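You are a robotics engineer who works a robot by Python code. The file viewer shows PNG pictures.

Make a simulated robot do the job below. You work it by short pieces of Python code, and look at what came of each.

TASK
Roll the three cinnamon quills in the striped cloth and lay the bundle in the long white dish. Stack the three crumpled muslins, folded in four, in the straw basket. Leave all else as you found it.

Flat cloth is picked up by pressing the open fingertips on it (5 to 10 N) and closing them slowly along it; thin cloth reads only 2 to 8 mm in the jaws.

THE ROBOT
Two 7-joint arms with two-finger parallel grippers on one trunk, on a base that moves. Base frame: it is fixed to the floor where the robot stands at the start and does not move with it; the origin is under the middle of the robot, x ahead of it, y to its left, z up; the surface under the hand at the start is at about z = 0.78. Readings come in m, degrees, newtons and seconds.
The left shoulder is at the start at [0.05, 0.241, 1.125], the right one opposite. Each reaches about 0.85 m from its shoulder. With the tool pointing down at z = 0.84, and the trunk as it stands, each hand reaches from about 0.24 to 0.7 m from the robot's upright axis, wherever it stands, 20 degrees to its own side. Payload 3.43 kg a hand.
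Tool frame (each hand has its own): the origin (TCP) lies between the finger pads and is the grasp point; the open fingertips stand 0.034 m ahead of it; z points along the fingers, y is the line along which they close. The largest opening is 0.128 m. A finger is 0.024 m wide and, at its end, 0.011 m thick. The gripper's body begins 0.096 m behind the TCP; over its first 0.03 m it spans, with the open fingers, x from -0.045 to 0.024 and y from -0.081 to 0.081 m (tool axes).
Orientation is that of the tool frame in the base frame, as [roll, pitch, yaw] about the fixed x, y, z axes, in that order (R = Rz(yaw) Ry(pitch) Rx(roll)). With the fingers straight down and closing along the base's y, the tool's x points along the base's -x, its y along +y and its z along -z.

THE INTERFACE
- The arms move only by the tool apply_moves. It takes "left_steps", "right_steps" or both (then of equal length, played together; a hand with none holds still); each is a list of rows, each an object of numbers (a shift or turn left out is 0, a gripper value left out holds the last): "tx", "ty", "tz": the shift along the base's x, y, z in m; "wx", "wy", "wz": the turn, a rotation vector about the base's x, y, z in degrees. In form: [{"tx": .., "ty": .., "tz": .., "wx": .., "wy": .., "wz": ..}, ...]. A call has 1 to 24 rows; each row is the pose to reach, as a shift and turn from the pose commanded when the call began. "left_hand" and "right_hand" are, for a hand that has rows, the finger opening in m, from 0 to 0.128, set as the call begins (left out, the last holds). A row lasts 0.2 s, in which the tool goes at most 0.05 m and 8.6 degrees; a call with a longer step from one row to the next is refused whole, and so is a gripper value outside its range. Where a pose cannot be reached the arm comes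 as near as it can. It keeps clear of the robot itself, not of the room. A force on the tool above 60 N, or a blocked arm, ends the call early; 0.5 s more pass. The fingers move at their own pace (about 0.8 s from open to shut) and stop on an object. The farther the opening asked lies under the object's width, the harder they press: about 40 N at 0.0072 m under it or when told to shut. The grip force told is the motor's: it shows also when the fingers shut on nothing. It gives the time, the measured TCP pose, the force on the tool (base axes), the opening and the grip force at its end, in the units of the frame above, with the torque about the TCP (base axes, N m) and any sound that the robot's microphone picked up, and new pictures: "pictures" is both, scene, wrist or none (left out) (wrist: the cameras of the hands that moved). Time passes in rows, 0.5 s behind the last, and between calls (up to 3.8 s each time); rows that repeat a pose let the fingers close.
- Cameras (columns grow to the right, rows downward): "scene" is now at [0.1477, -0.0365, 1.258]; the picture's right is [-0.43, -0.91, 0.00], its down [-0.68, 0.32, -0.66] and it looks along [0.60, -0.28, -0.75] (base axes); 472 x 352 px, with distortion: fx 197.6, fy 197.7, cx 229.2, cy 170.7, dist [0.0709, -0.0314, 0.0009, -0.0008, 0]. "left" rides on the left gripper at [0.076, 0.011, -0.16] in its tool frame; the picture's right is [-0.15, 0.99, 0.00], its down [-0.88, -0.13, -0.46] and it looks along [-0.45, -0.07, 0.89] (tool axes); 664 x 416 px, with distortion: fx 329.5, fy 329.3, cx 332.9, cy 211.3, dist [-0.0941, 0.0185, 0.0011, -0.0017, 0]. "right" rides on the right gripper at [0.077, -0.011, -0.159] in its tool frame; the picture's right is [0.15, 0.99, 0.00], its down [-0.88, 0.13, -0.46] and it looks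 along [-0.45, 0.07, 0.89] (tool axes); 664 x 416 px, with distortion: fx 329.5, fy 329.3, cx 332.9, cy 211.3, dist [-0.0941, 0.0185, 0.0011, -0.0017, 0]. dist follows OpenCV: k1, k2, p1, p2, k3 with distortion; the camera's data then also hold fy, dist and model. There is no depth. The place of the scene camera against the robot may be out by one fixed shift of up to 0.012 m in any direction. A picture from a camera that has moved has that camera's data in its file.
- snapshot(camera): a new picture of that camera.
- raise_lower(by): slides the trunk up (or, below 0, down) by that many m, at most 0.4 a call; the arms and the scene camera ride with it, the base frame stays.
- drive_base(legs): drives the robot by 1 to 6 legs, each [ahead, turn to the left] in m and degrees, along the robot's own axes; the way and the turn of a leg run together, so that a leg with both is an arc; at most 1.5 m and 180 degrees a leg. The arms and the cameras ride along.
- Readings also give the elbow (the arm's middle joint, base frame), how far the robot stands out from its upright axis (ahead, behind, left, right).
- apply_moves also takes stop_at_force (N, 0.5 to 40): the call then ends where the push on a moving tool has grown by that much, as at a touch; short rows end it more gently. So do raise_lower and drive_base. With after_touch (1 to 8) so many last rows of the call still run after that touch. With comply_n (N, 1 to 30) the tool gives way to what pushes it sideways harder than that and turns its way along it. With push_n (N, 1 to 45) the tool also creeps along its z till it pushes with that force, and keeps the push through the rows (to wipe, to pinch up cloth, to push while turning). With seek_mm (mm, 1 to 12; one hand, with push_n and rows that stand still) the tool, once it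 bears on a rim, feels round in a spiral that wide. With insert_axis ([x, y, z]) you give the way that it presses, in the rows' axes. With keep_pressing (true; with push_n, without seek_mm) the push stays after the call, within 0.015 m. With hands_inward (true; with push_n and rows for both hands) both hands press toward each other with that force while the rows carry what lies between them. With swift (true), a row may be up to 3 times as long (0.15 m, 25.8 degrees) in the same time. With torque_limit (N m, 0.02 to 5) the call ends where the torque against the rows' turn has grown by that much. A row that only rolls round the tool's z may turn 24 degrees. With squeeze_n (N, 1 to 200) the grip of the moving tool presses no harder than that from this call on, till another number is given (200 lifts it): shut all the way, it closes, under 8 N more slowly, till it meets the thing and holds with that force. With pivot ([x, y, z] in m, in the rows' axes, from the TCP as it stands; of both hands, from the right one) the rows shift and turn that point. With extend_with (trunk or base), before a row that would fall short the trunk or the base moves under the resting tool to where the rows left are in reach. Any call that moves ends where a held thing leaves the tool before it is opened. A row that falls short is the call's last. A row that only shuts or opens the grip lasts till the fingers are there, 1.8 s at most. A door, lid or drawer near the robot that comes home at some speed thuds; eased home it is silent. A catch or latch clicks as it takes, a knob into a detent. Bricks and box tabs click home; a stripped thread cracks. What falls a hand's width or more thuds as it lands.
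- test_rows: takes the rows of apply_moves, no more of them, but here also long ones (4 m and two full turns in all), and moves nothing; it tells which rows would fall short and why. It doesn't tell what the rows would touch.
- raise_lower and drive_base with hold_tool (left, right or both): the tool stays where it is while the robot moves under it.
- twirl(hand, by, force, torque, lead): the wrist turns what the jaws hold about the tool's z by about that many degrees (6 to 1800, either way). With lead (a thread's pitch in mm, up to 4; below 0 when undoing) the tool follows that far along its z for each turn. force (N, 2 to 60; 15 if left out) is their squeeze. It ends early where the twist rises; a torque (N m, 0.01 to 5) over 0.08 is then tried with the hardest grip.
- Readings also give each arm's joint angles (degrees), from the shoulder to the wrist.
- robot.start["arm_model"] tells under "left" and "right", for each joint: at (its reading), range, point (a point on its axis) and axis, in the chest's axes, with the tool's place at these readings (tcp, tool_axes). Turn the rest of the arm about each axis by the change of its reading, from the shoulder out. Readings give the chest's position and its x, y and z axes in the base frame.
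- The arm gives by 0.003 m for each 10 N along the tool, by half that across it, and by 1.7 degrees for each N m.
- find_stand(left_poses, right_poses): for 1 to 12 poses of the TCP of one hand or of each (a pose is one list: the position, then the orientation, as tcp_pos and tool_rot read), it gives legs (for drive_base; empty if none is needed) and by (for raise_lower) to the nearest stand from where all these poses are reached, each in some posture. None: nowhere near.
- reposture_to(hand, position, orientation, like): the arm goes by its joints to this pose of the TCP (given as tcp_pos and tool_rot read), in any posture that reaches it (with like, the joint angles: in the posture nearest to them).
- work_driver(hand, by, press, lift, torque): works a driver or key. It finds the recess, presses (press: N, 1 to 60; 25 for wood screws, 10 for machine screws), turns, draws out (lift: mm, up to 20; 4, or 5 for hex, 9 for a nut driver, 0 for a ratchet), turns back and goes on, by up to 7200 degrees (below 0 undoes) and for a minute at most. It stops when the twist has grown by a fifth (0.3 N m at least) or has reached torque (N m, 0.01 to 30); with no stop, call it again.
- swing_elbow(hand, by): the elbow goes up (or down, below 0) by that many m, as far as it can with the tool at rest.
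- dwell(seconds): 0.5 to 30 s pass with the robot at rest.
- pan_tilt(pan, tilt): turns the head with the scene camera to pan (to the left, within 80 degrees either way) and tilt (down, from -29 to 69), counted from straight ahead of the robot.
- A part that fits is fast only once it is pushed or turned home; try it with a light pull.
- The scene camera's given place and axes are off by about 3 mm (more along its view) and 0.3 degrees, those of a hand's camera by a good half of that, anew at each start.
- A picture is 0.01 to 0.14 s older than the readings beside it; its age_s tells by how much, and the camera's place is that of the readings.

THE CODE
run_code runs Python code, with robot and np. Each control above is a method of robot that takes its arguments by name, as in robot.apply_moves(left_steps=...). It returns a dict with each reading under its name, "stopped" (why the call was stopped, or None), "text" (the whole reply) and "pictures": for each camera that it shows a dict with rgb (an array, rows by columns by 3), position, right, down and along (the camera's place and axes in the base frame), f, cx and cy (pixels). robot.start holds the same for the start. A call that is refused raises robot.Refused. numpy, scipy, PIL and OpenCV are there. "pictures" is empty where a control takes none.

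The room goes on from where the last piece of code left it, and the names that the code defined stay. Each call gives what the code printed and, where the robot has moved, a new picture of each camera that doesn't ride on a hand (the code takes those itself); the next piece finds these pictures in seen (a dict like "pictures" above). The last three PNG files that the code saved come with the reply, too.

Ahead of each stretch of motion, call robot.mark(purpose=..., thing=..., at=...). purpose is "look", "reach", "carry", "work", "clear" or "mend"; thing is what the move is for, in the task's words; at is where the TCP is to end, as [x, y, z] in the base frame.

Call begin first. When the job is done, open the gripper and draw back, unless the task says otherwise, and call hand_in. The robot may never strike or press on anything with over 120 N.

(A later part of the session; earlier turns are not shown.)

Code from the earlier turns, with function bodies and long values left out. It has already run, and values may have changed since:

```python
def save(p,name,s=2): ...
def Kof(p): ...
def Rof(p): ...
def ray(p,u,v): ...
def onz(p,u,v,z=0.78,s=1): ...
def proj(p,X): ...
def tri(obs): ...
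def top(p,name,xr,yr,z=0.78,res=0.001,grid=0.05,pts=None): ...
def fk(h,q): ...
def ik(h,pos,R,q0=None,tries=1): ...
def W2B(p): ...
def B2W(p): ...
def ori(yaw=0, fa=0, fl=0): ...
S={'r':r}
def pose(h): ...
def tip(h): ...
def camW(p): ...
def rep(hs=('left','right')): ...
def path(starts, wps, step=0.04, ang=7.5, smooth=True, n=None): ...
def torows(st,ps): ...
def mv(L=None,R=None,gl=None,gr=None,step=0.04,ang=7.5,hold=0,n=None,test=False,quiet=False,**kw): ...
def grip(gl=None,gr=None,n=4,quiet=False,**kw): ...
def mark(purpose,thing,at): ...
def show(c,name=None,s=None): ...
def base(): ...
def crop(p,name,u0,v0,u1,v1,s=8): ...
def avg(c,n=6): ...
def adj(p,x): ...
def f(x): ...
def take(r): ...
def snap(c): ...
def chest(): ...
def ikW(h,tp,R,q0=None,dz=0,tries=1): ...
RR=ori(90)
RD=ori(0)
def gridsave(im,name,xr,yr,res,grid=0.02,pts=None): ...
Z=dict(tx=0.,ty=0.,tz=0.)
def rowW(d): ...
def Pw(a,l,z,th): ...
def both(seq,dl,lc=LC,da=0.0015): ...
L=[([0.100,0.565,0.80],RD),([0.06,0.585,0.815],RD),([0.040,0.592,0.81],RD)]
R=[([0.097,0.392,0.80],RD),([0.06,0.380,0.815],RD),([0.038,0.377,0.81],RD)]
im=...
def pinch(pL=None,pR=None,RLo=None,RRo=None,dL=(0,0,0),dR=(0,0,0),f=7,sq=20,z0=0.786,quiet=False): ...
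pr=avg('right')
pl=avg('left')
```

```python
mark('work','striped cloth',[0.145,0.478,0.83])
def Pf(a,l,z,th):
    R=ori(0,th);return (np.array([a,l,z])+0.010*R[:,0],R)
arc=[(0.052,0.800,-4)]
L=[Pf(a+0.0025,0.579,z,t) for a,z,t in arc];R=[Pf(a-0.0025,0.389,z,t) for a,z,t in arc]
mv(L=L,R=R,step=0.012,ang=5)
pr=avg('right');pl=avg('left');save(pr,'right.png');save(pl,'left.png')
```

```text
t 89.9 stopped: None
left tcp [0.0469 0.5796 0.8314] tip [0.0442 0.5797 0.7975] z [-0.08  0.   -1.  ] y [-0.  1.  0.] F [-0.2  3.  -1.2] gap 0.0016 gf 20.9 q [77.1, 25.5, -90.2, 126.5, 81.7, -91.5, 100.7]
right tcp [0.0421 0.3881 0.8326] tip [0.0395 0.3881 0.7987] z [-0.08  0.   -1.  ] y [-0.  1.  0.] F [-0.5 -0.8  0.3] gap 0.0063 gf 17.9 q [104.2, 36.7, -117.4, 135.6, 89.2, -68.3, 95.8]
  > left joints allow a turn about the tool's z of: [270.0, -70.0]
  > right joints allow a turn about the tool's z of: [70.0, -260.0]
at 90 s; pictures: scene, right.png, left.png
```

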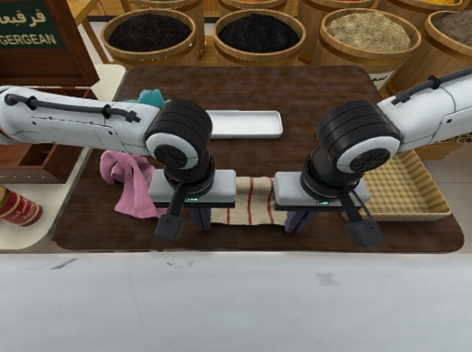

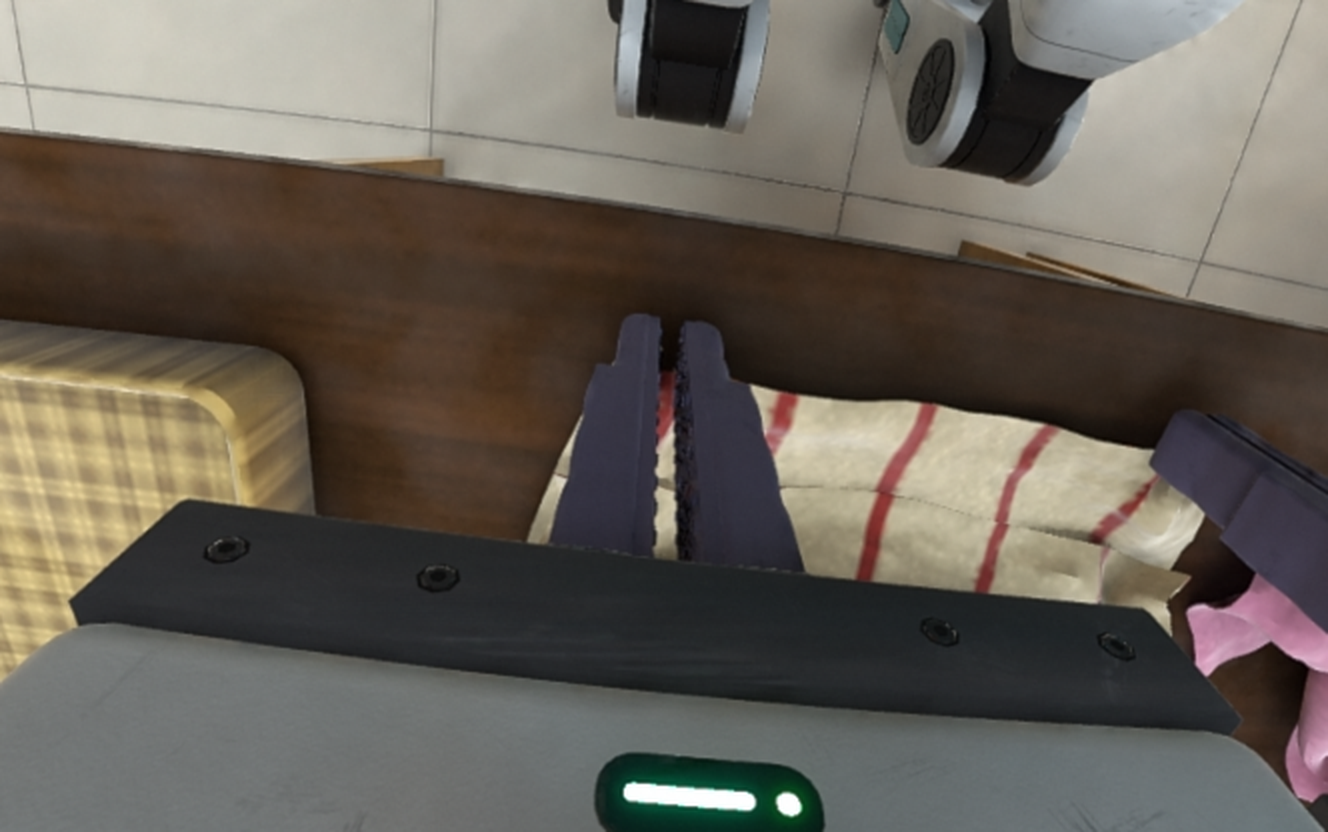

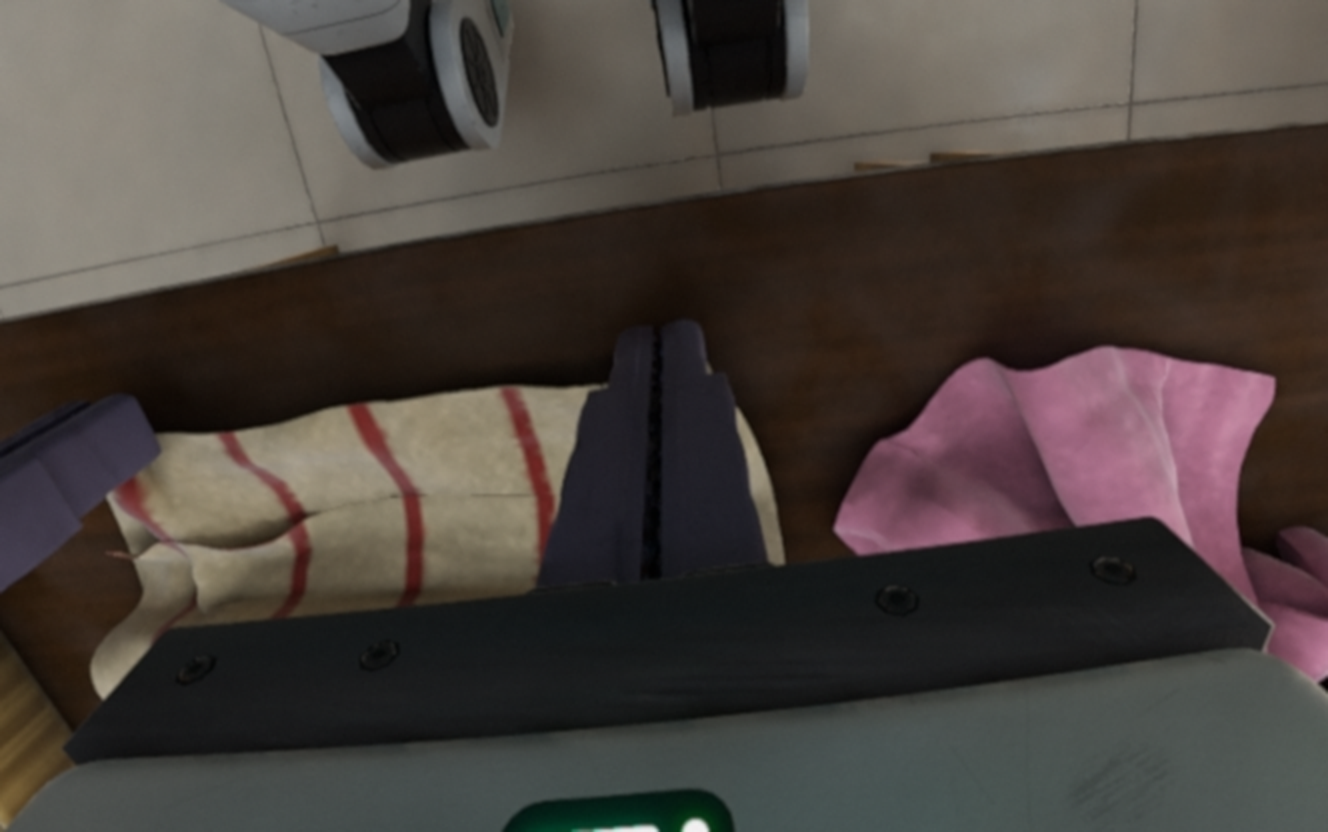

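```python
arc=[(0.064,0.824,-10),(0.086,0.845,-17),(0.113,0.854,-24),(0.139,0.846,-30),(0.156,0.832,-35)]
L=[Pf(a+0.002,0.579,z,t) for a,z,t in arc];R=[Pf(a-0.002,0.388,z,t) for a,z,t in arc]
mv(L=L,R=R,step=0.014,ang=5)
pr=avg('right');pl=avg('left');save(pr,'right.png');save(pl,'left.png')
ps=avg('scene');crop(ps,'b.png',160,100,340,250,6)
```

```text
t 92.8 stopped: None
left tcp [0.1689 0.5785 0.8656] tip [0.1495 0.5785 0.8377] z [-0.57  0.   -0.82] y [ 0.  1. -0.] F [ 0.3  1.9 -1.3] gap 0.0016 gf 20.9 q [81.5, 13.9, -88.7, 70.7, 112.0, -105.4, 59.6]
right tcp [0.164  0.3887 0.8651] tip [0.1445 0.3887 0.8372] z [-0.57  0.   -0.82] y [0. 1. 0.] F [-1.1 -1.7  1. ] gap 0.0061 gf 17.7 q [95.1, 24.5, -110.3, 79.9, 125.7, -94.8, 50.5]
  > left joints allow a turn about the tool's z of: [230.0, -140.0]
  > right joints allow a turn about the tool's z of: [140.0, -230.0]
at 93 s; pictures: scene, right.png, left.png, b.png
```

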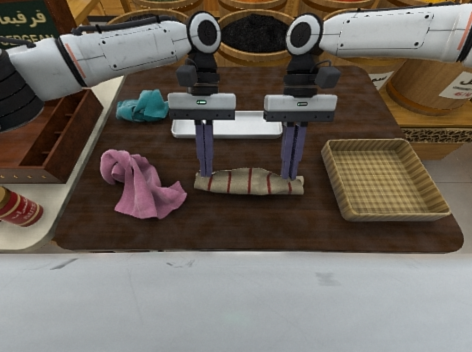

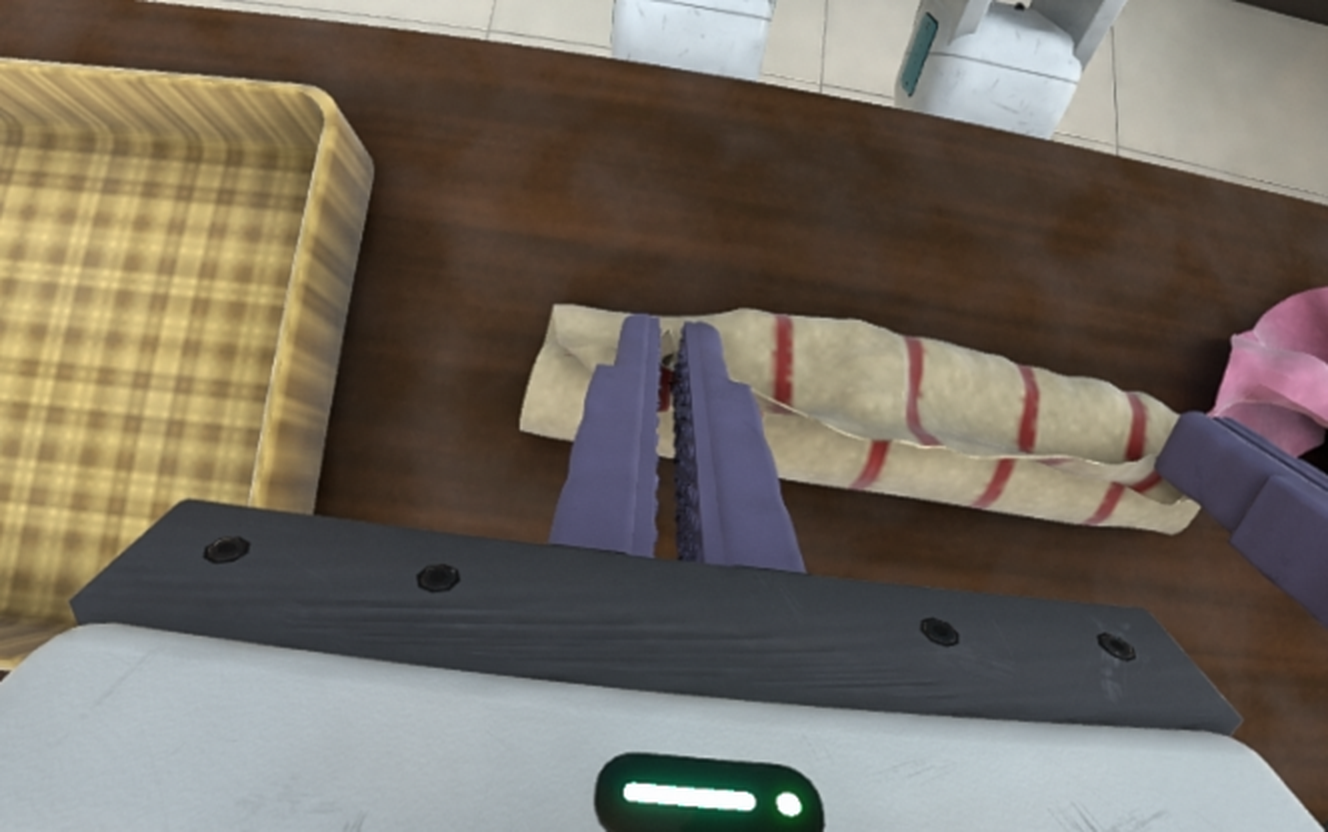

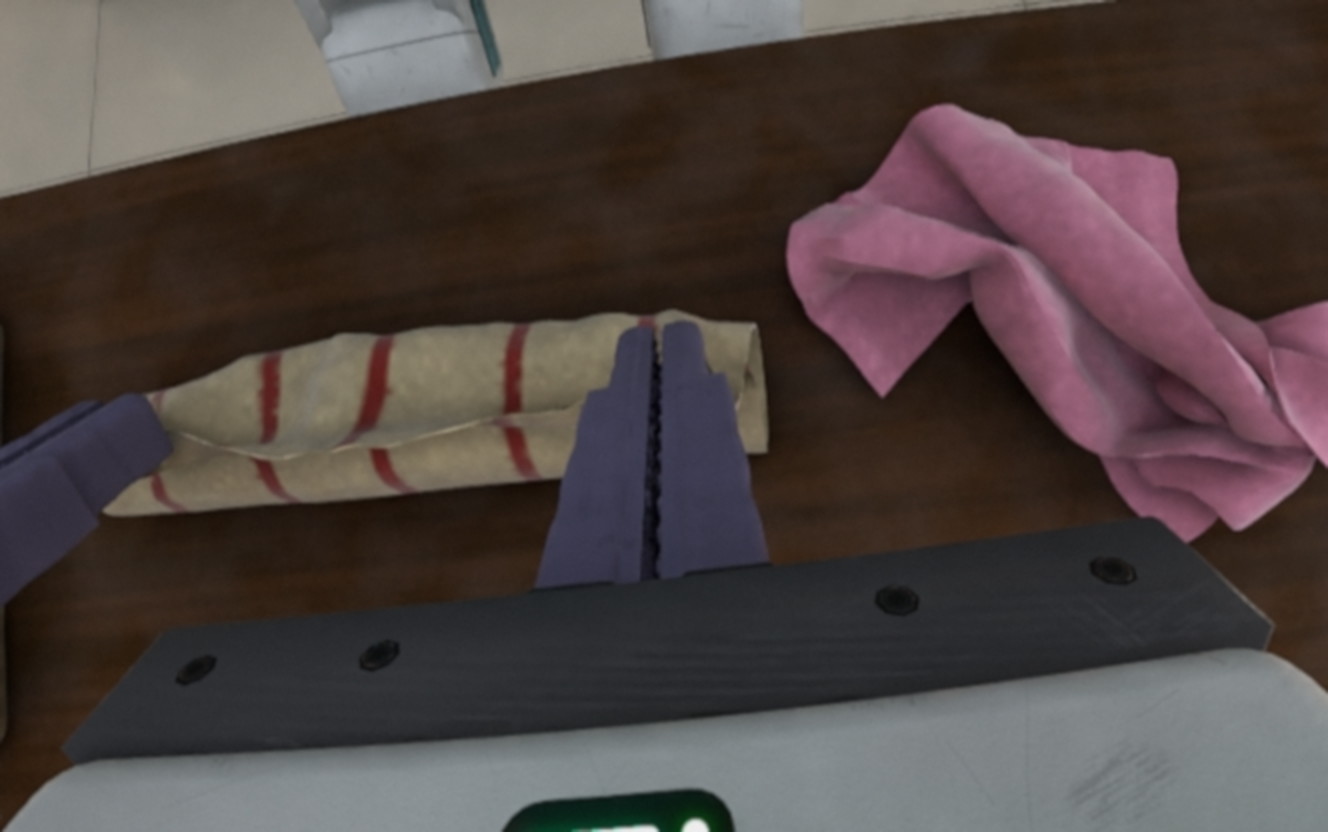

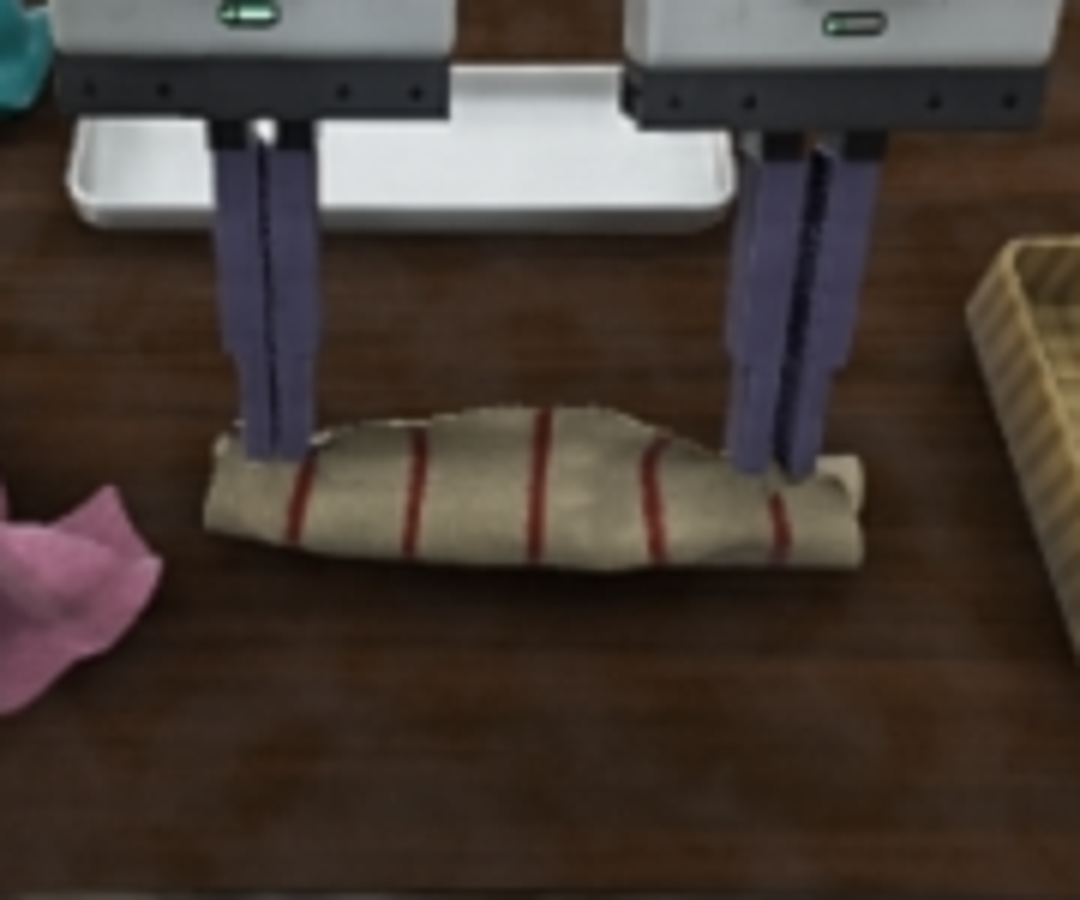

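```python
arc=[(0.167,0.823,-38),(0.174,0.813,-40)]
L=[Pf(a+0.002,0.579,z,t) for a,z,t in arc];R=[Pf(a-0.002,0.387,z,t) for a,z,t in arc]
mv(L=L,R=R,step=0.009,ang=5)
pr=avg('right');pl=avg('left');save(pr,'right.png');save(pl,'left.png')
ps=avg('scene');crop(ps,'b.png',160,100,340,250,6)
```

```text
t 94.3 stopped: None
left tcp [0.19   0.5793 0.8457] tip [0.1682 0.5795 0.8196] z [-0.64  0.01 -0.77] y [0.   1.   0.01] F [-1.2  3.5  0.6] gap 0.0016 gf 20.9 q [79.3, 7.4, -89.9, 54.5, 111.8, -109.9, 50.6]
right tcp [0.1865 0.387  0.8455] tip [0.1648 0.387  0.8194] z [-0.64 -0.   -0.77] y [ 0.  1. -0.] F [-0.4 -1.6  1.5] gap 0.0063 gf 18.8 q [90.2, 18.7, -110.6, 65.2, 126.6, -100.7, 43.4]
  > left joints allow a turn about the tool's z of: [220.0, -130.0]
  > right joints allow a turn about the tool's z of: [140.0, -220.0]
at 94 s; pictures: scene, right.png, left.png, b.png
```

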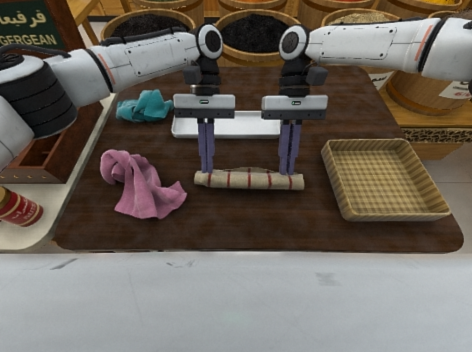

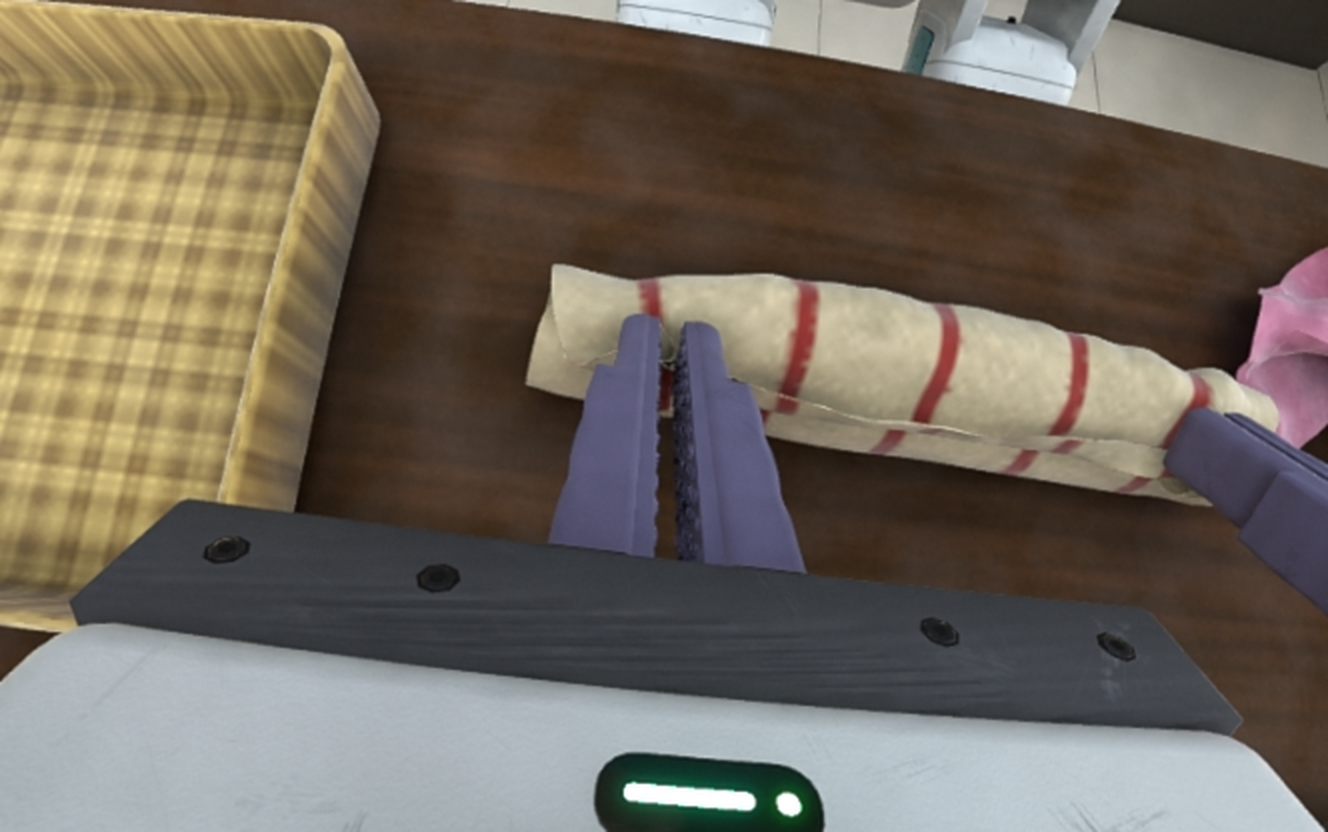

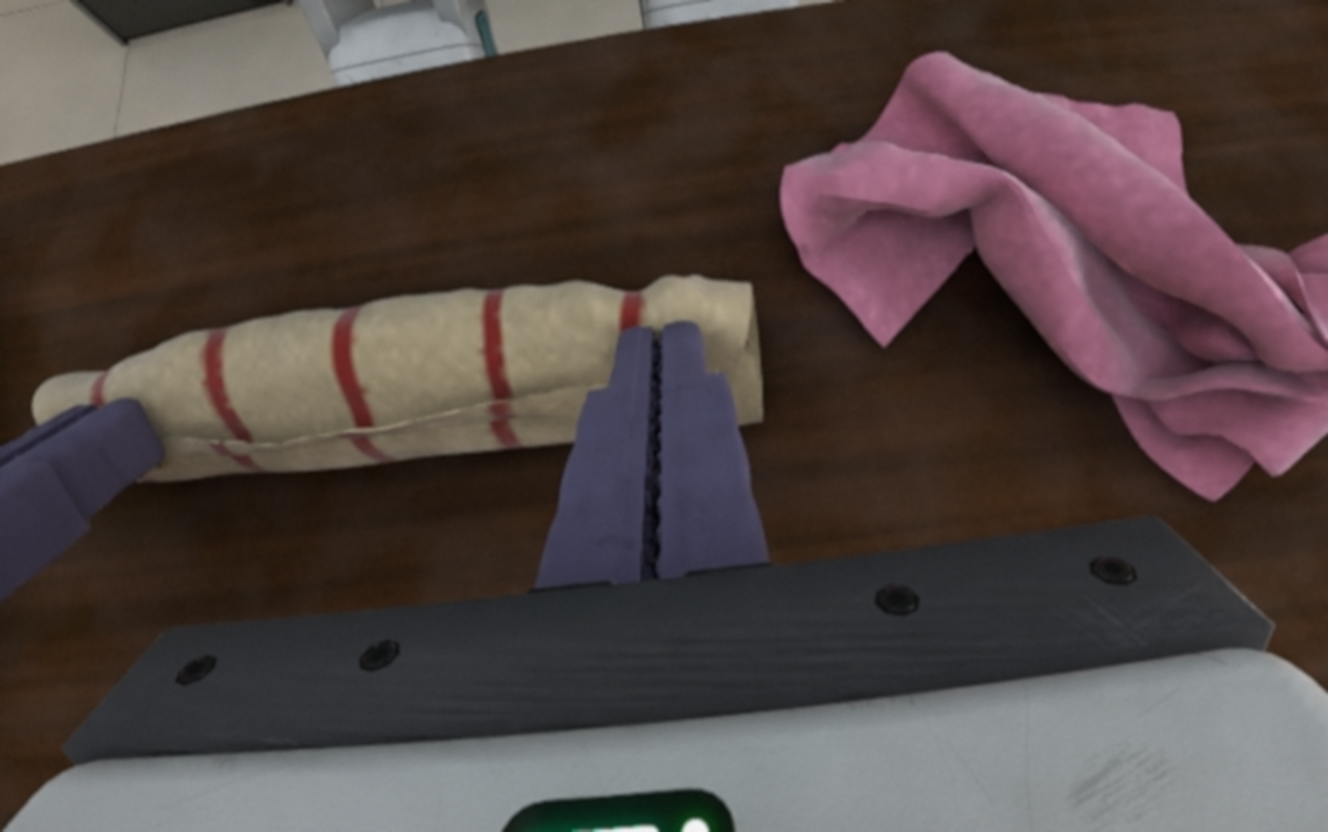

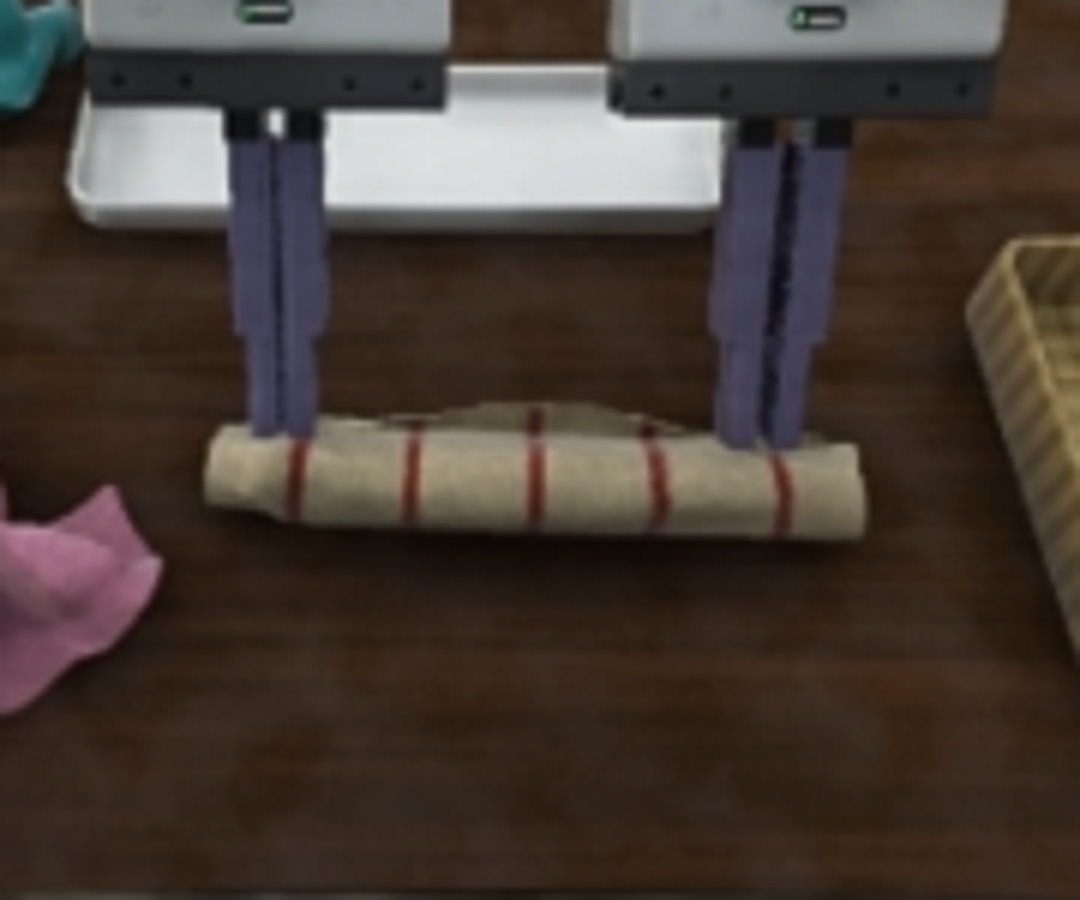

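```python
arc=[(0.180,0.803,-40)]
L=[Pf(a+0.002,0.579,z,t) for a,z,t in arc];R=[Pf(a-0.002,0.387,z,t) for a,z,t in arc]
mv(L=L,R=R,step=0.008,ang=5,quiet=True)
grip(gl=0.026,gr=0.026,n=1,quiet=True)
mark('reach','bundle',[0.155,0.48,0.785])
L=[Pf(0.205,0.583,0.803,-38),([0.21,0.62,0.87],ori(0,-25)),([0.19,0.70,0.92],ori(-30,-10)),([0.17,0.74,0.92],ori(-60,0))]
R=[Pf(0.20,0.383,0.803,-38),([0.20,0.39,0.86],ori(15,-25)),([0.175,0.44,0.875],ori(55,-10)),([0.155,0.48,0.855],ori(90,0))]
mv(L=L,R=R,step=0.035,test=True)
mv(L=L[:1],R=R[:1],step=0.016,quiet=True)
mv(L=L[1:],R=R[1:],gr=0.085,gl=0.04)
pr=avg('right');pl=avg('left');save(pr,'right.png');save(pl,'left.png')
top(pr,'a.png',(0.08,0.25),(0.33,0.63),z=0.80,res=0.0003,grid=0.02)
```

```text
15 rows every row is in reach
t 100.1 stopped: None
left tcp [0.1701 0.74   0.9539] tip [0.1703 0.7401 0.9199] z [ 0.01  0.   -1.  ] y [0.87 0.5  0.01] F [ 1.4  0.3 -1.2] gap 0.0396 gf 0.0 q [91.4, 52.7, -78.9, 116.7, 95.7, -100.4, 4.2]
right tcp [0.155  0.4804 0.8892] tip [0.155  0.4804 0.8552] z [-0. -0. -1.] y [-1.  0. -0.] F [ 1.2 -1.4  0. ] gap 0.0846 gf 0.0 q [101.0, 20.9, -101.6, 108.4, 97.4, -79.7, -3.9]
  > left joints allow a turn about the tool's z of: [170.0, -170.0]
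  > right joints allow a turn about the tool's z of: [180.0, -160.0]
at 100 s; pictures: scene, right.png, left.png, a.png
```

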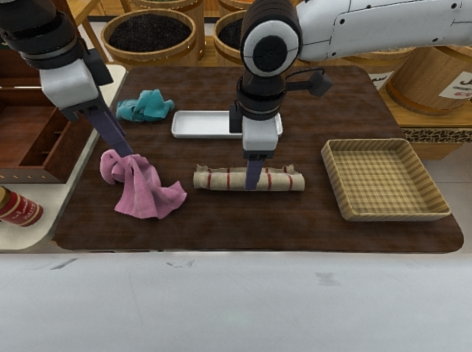

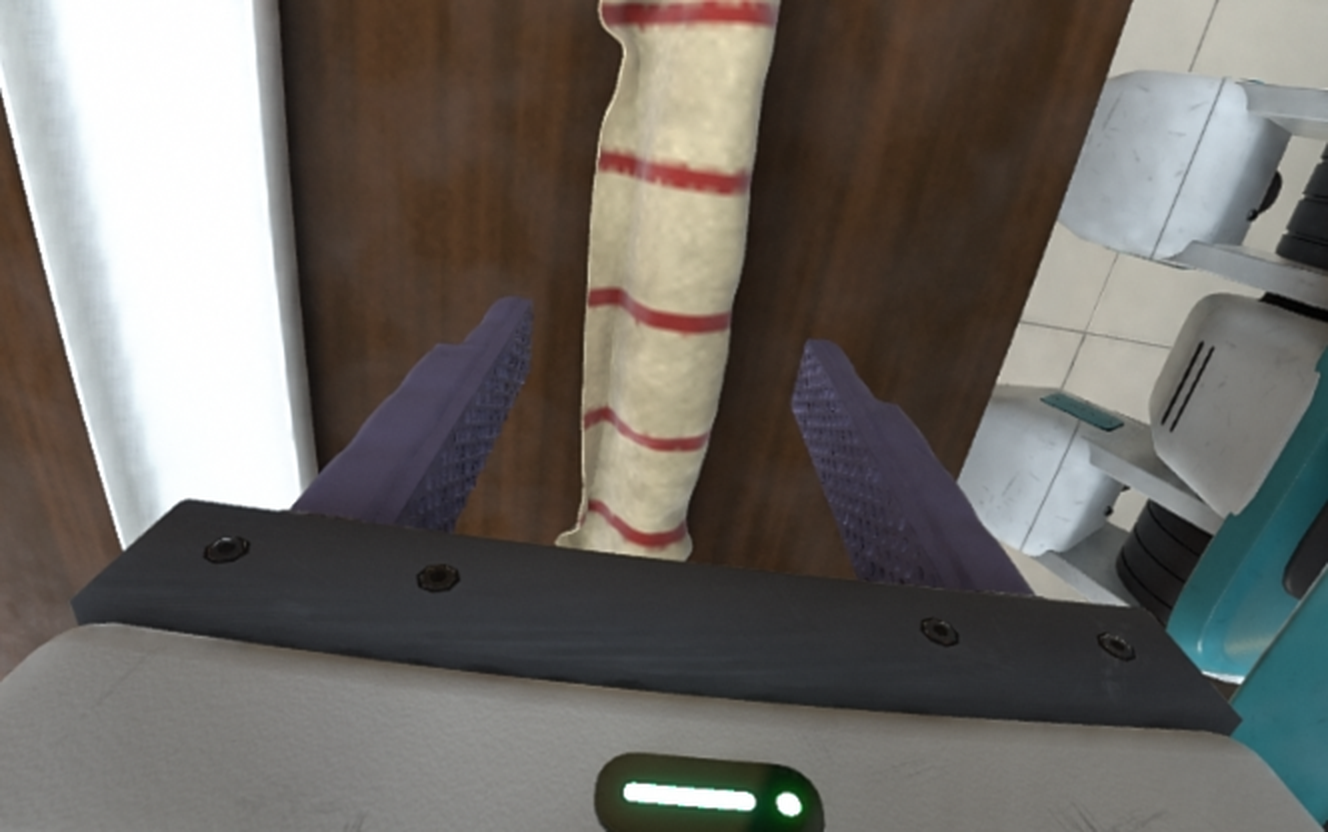

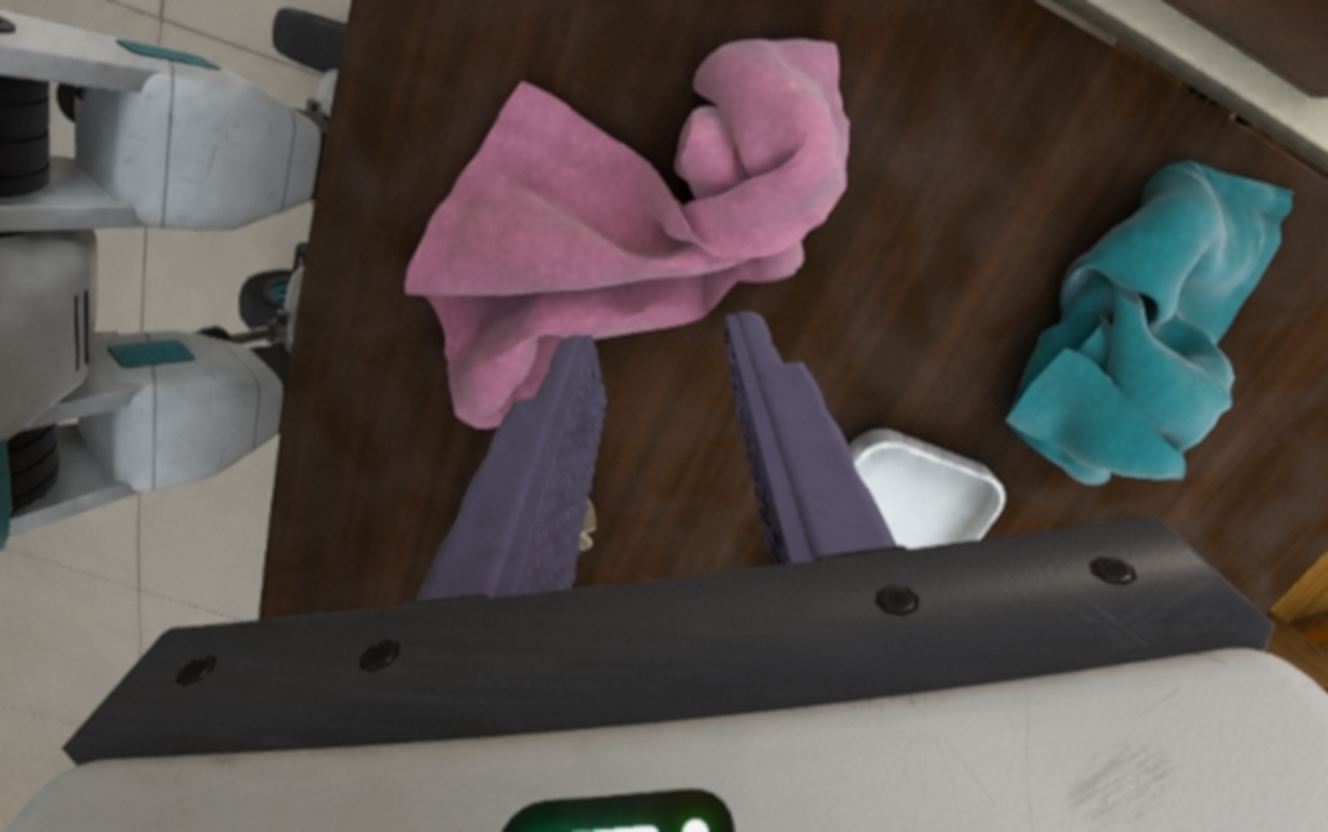

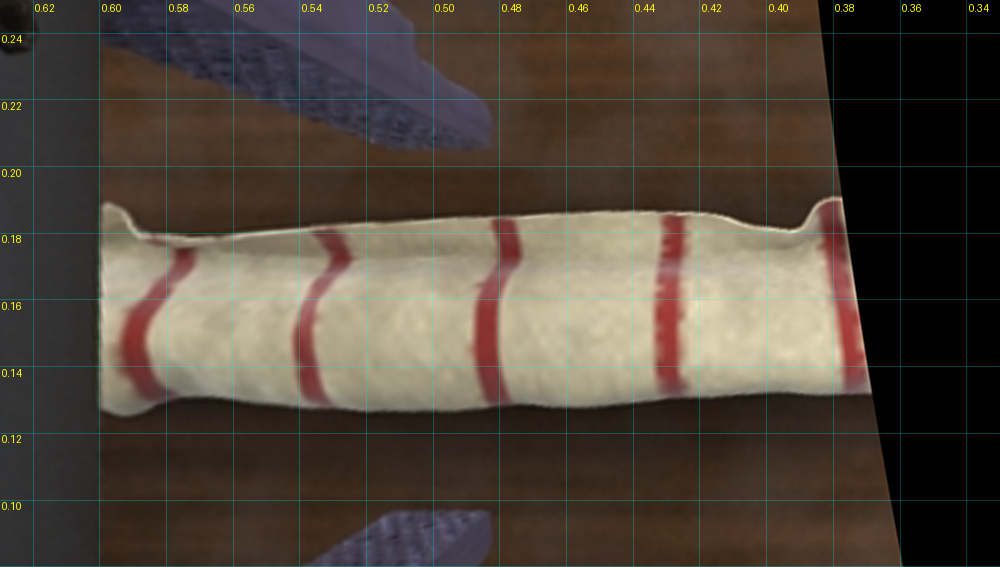

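```python
print(ikW('right',[0.36,0.53,0.787],RR),ikW('right',[0.36,0.53,0.83],RR))
mv(R=[([0.151,0.48,0.835],RR),([0.151,0.48,0.7825],RR)],gr=0.058,step=0.014)
grip(gr=0.0,n=1,squeeze_n=7)
pr=avg('right');save(pr,'right.png')
```

```text
(array([  86.,   -9., -102.,   32.,   98.,  -81.,  -49.]), np.float64(0.0), array([0.12, 0.35, 1.1 ])) (array([  91.,   -8., -101.,   35.,   99.,  -85.,  -47.]), np.float64(0.0), array([0.13, 0.34, 1.13]))
t 101.9 stopped: None
right tcp [0.1513 0.48   0.8159] tip [0.1514 0.48   0.7819] z [ 0.  0. -1.] y [-1.  0. -0.] F [-0.9 -1.6  0. ] gap 0.0595 gf 0.0 q [94.1, 19.6, -107.9, 107.9, 88.4, -73.0, -1.8]
  > right joints allow a turn about the tool's z of: [170.0, -170.0]
t 104.0 stopped: None
right tcp [0.1511 0.4801 0.8166] tip [0.1513 0.4802 0.7826] z [ 0.01  0.   -1.  ] y [-1.    0.   -0.01] F [ 0.2 -0.9  2.6] gap 0.0355 gf 9.4 q [94.2, 19.7, -107.9, 108.1, 88.2, -73.0, -1.6]
  > right joints allow a turn about the tool's z of: [170.0, -170.0]
at 104 s; pictures: scene, right.png
```

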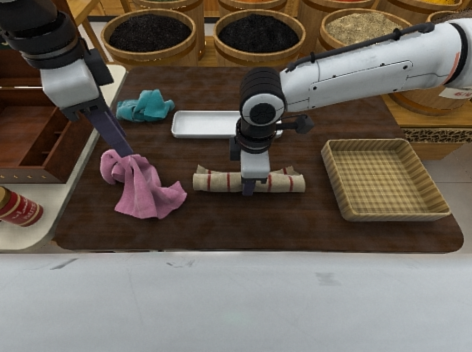

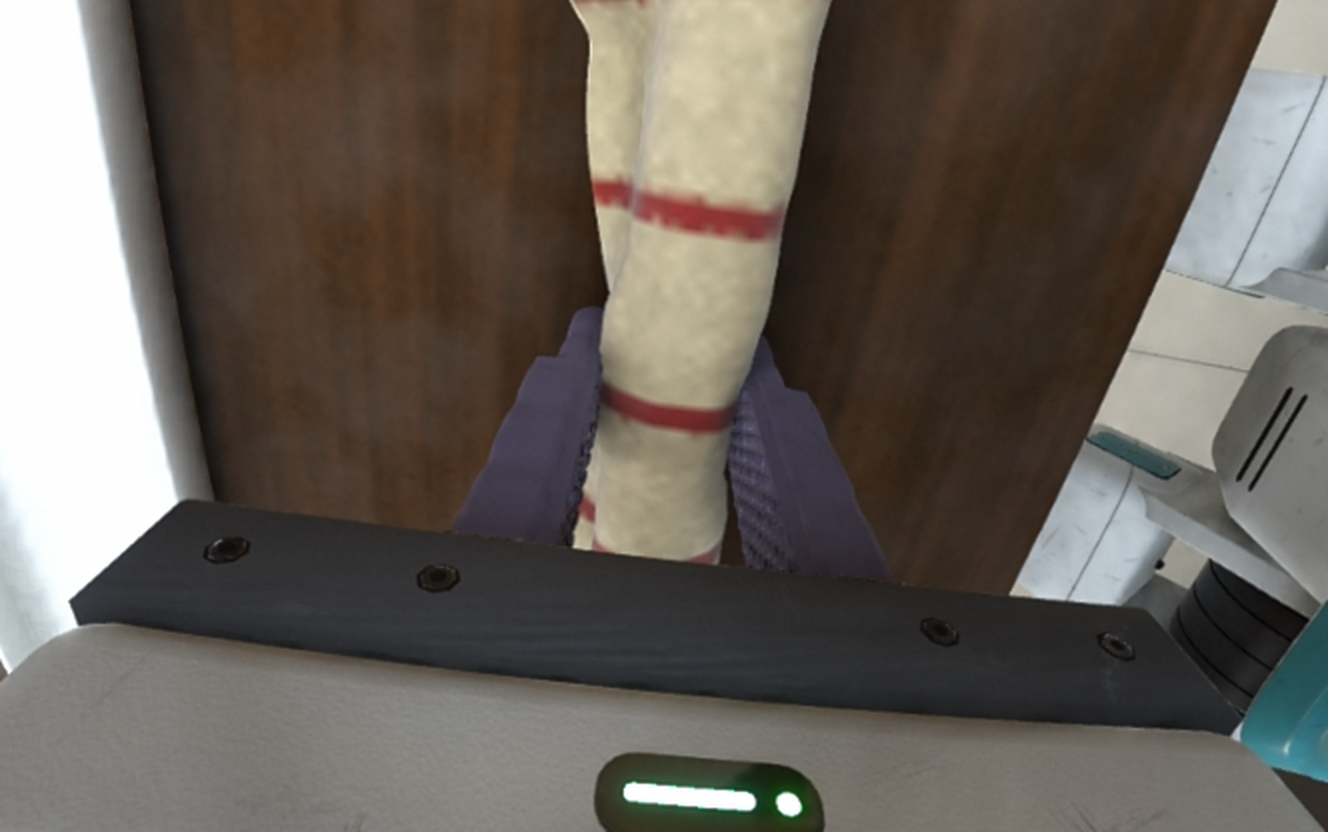

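```python
mark('carry','bundle',[0.358,0.53,0.788])
mv(R=[([0.155,0.481,0.82],RR),([0.25,0.505,0.84],RR),([0.345,0.528,0.83],RR),([0.358,0.53,0.812],RR)],step=0.028)
pr=avg('right');save(pr,'right.png')
top(pr,'a.png',(0.28,0.45),(0.38,0.70),z=0.80,res=0.0003,grid=0.02)
ps=avg('scene');crop(ps,'b.png',150,70,330,180,6)
```

```text
t 106.9 stopped: None
right tcp [0.3576 0.5297 0.8451] tip [0.3574 0.5297 0.8111] z [-0.01 -0.   -1.  ] y [-1.   -0.    0.01] F [-1.4 -0.6 -0.5] gap 0.0352 gf 7.1 q [88.6, -7.7, -99.8, 35.3, 97.4, -83.5, -47.2]
  > right joints allow a turn about the tool's z of: [220.0, -120.0]
at 107 s; pictures: scene, right.png, a.png, b.png
```

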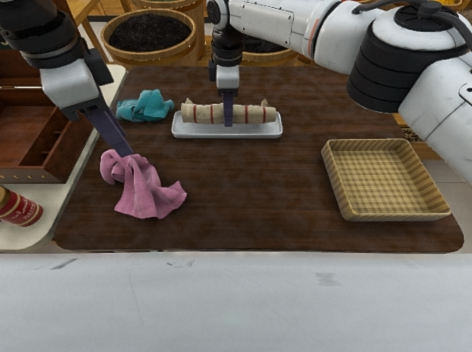

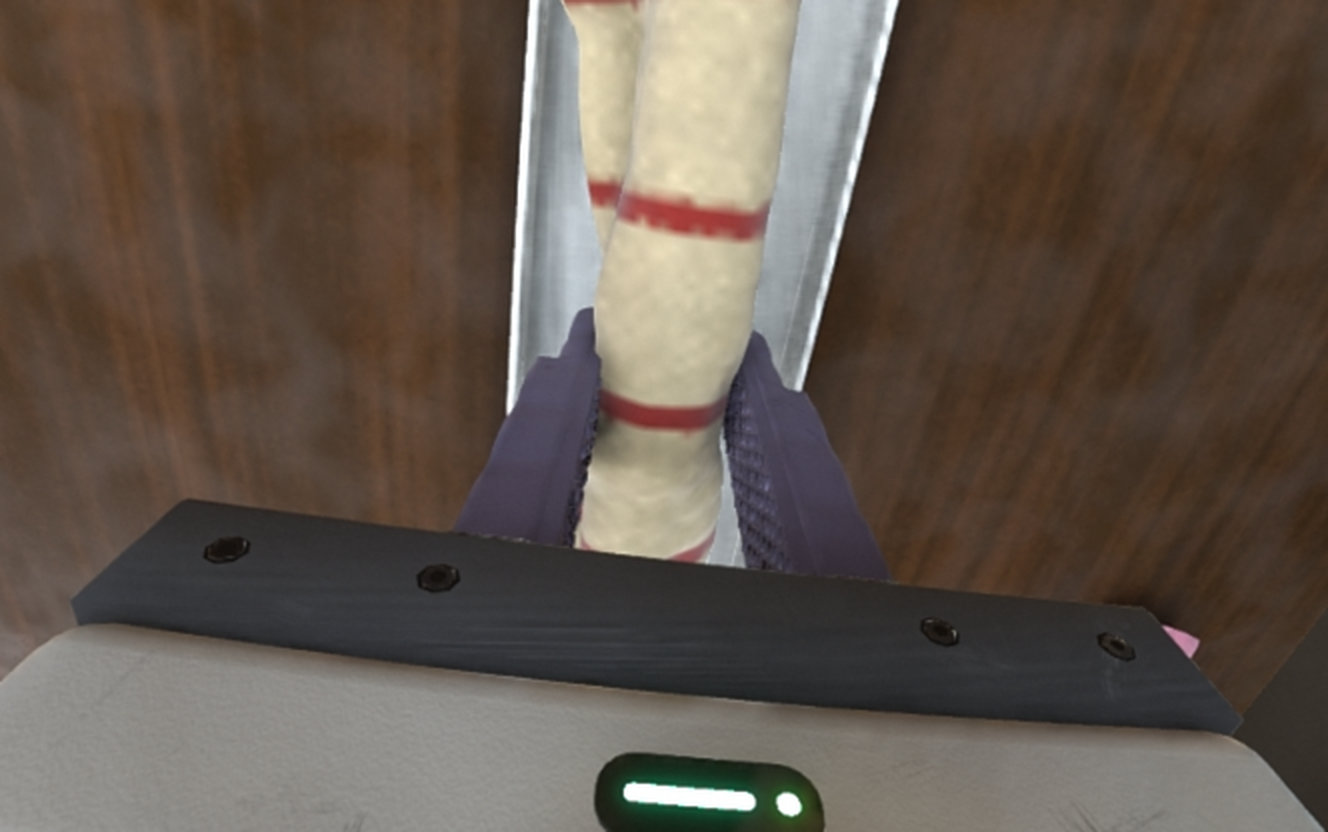

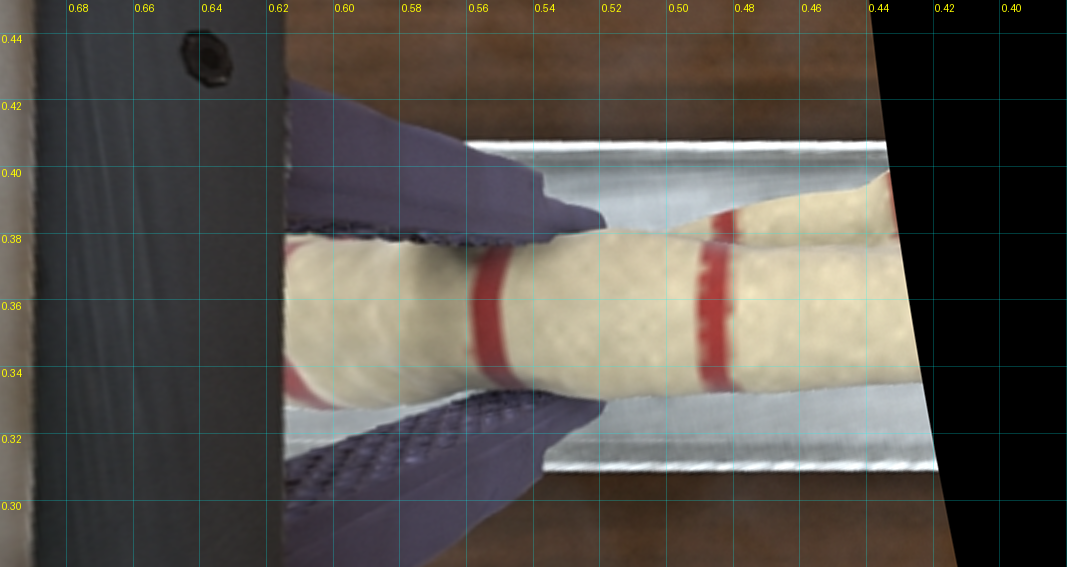

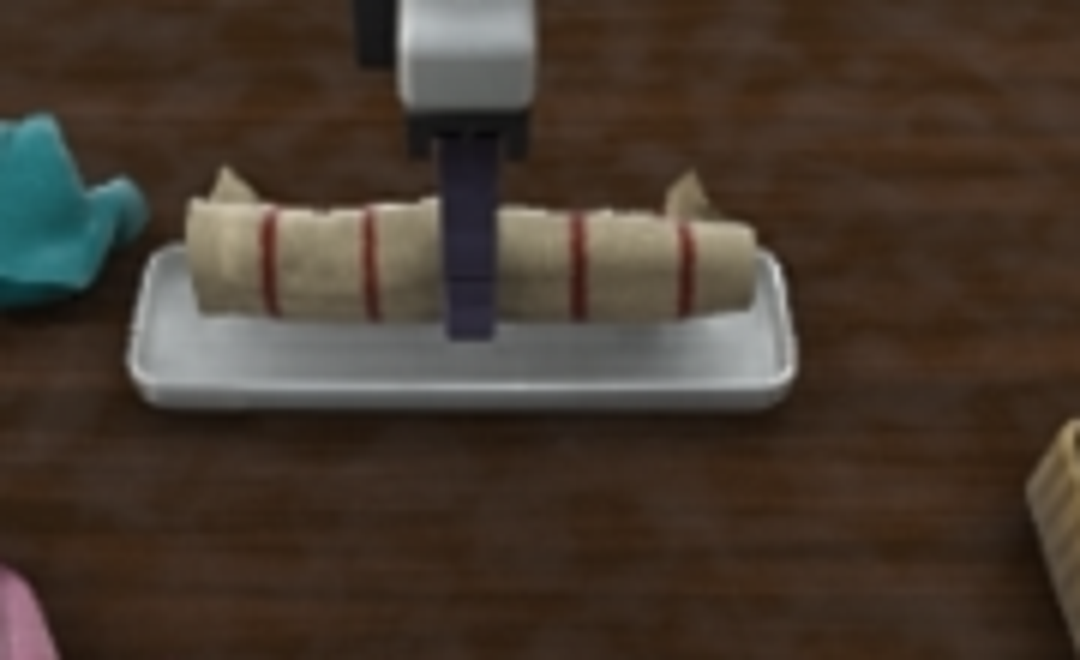

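```python
mv(R=[([0.355,0.53,0.795],RR)],step=0.012,quiet=True)
mv(R=[([0.355,0.53,0.784],RR)],step=0.004,stop_at_force=5)
```

```text
t 109.3 stopped: stopped in row 4 (right hand): the force on the tool changed by as much as was asked; the commanded pose now lies on the row's line, as far along as the tool got
right tcp [0.3552 0.5307 0.8229] tip [0.3553 0.5307 0.7889] z [ 0.  0. -1.] y [-1.  0. -0.] F [-0.2 -1.1 -1.5] gap 0.0349 gf 6.3 q [87.1, -7.5, -102.5, 36.2, 98.1, -80.4, -46.3]
  > right joints allow a turn about the tool's z of: [220.0, -120.0]
  > stopped in row 4 (right hand): the force on the tool changed by as much as was asked; the commanded pose now lies on the row's line, as far along as the tool got
at 109 s; pictures: scene
```

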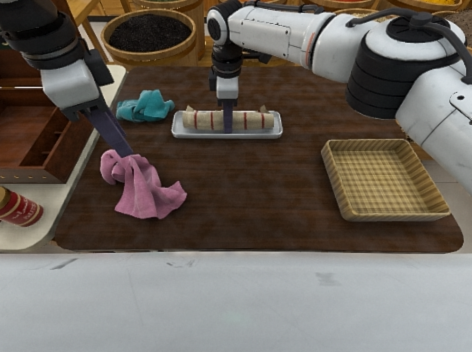

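```python
mark('clear','bundle',[0.30,0.30,0.90])
grip(gr=0.056,n=1,quiet=True)
mv(R=[([0.355,0.53,0.86],RR),([0.34,0.45,0.885],ori(90,0,10)),([0.33,0.37,0.885],ori(90,0,20))],step=0.03)
pr=avg('right');save(pr,'right.png')
ps=avg('scene');crop(ps,'b.png',150,70,330,180,6)
```

```text
t 112.6 stopped: None
right tcp [0.3303 0.3582 0.917 ] tip [0.3302 0.3697 0.885 ] z [-0.    0.34 -0.94] y [-1. -0.  0.] F [-1.2 -0.1  0.2] gap 0.0559 gf 0.1 q [93.0, 37.0, -92.2, 74.8, 108.4, -78.4, -53.8]
  > right joints allow a turn about the tool's z of: [240.0, -120.0]
at 113 s; pictures: scene, right.png, b.png
```

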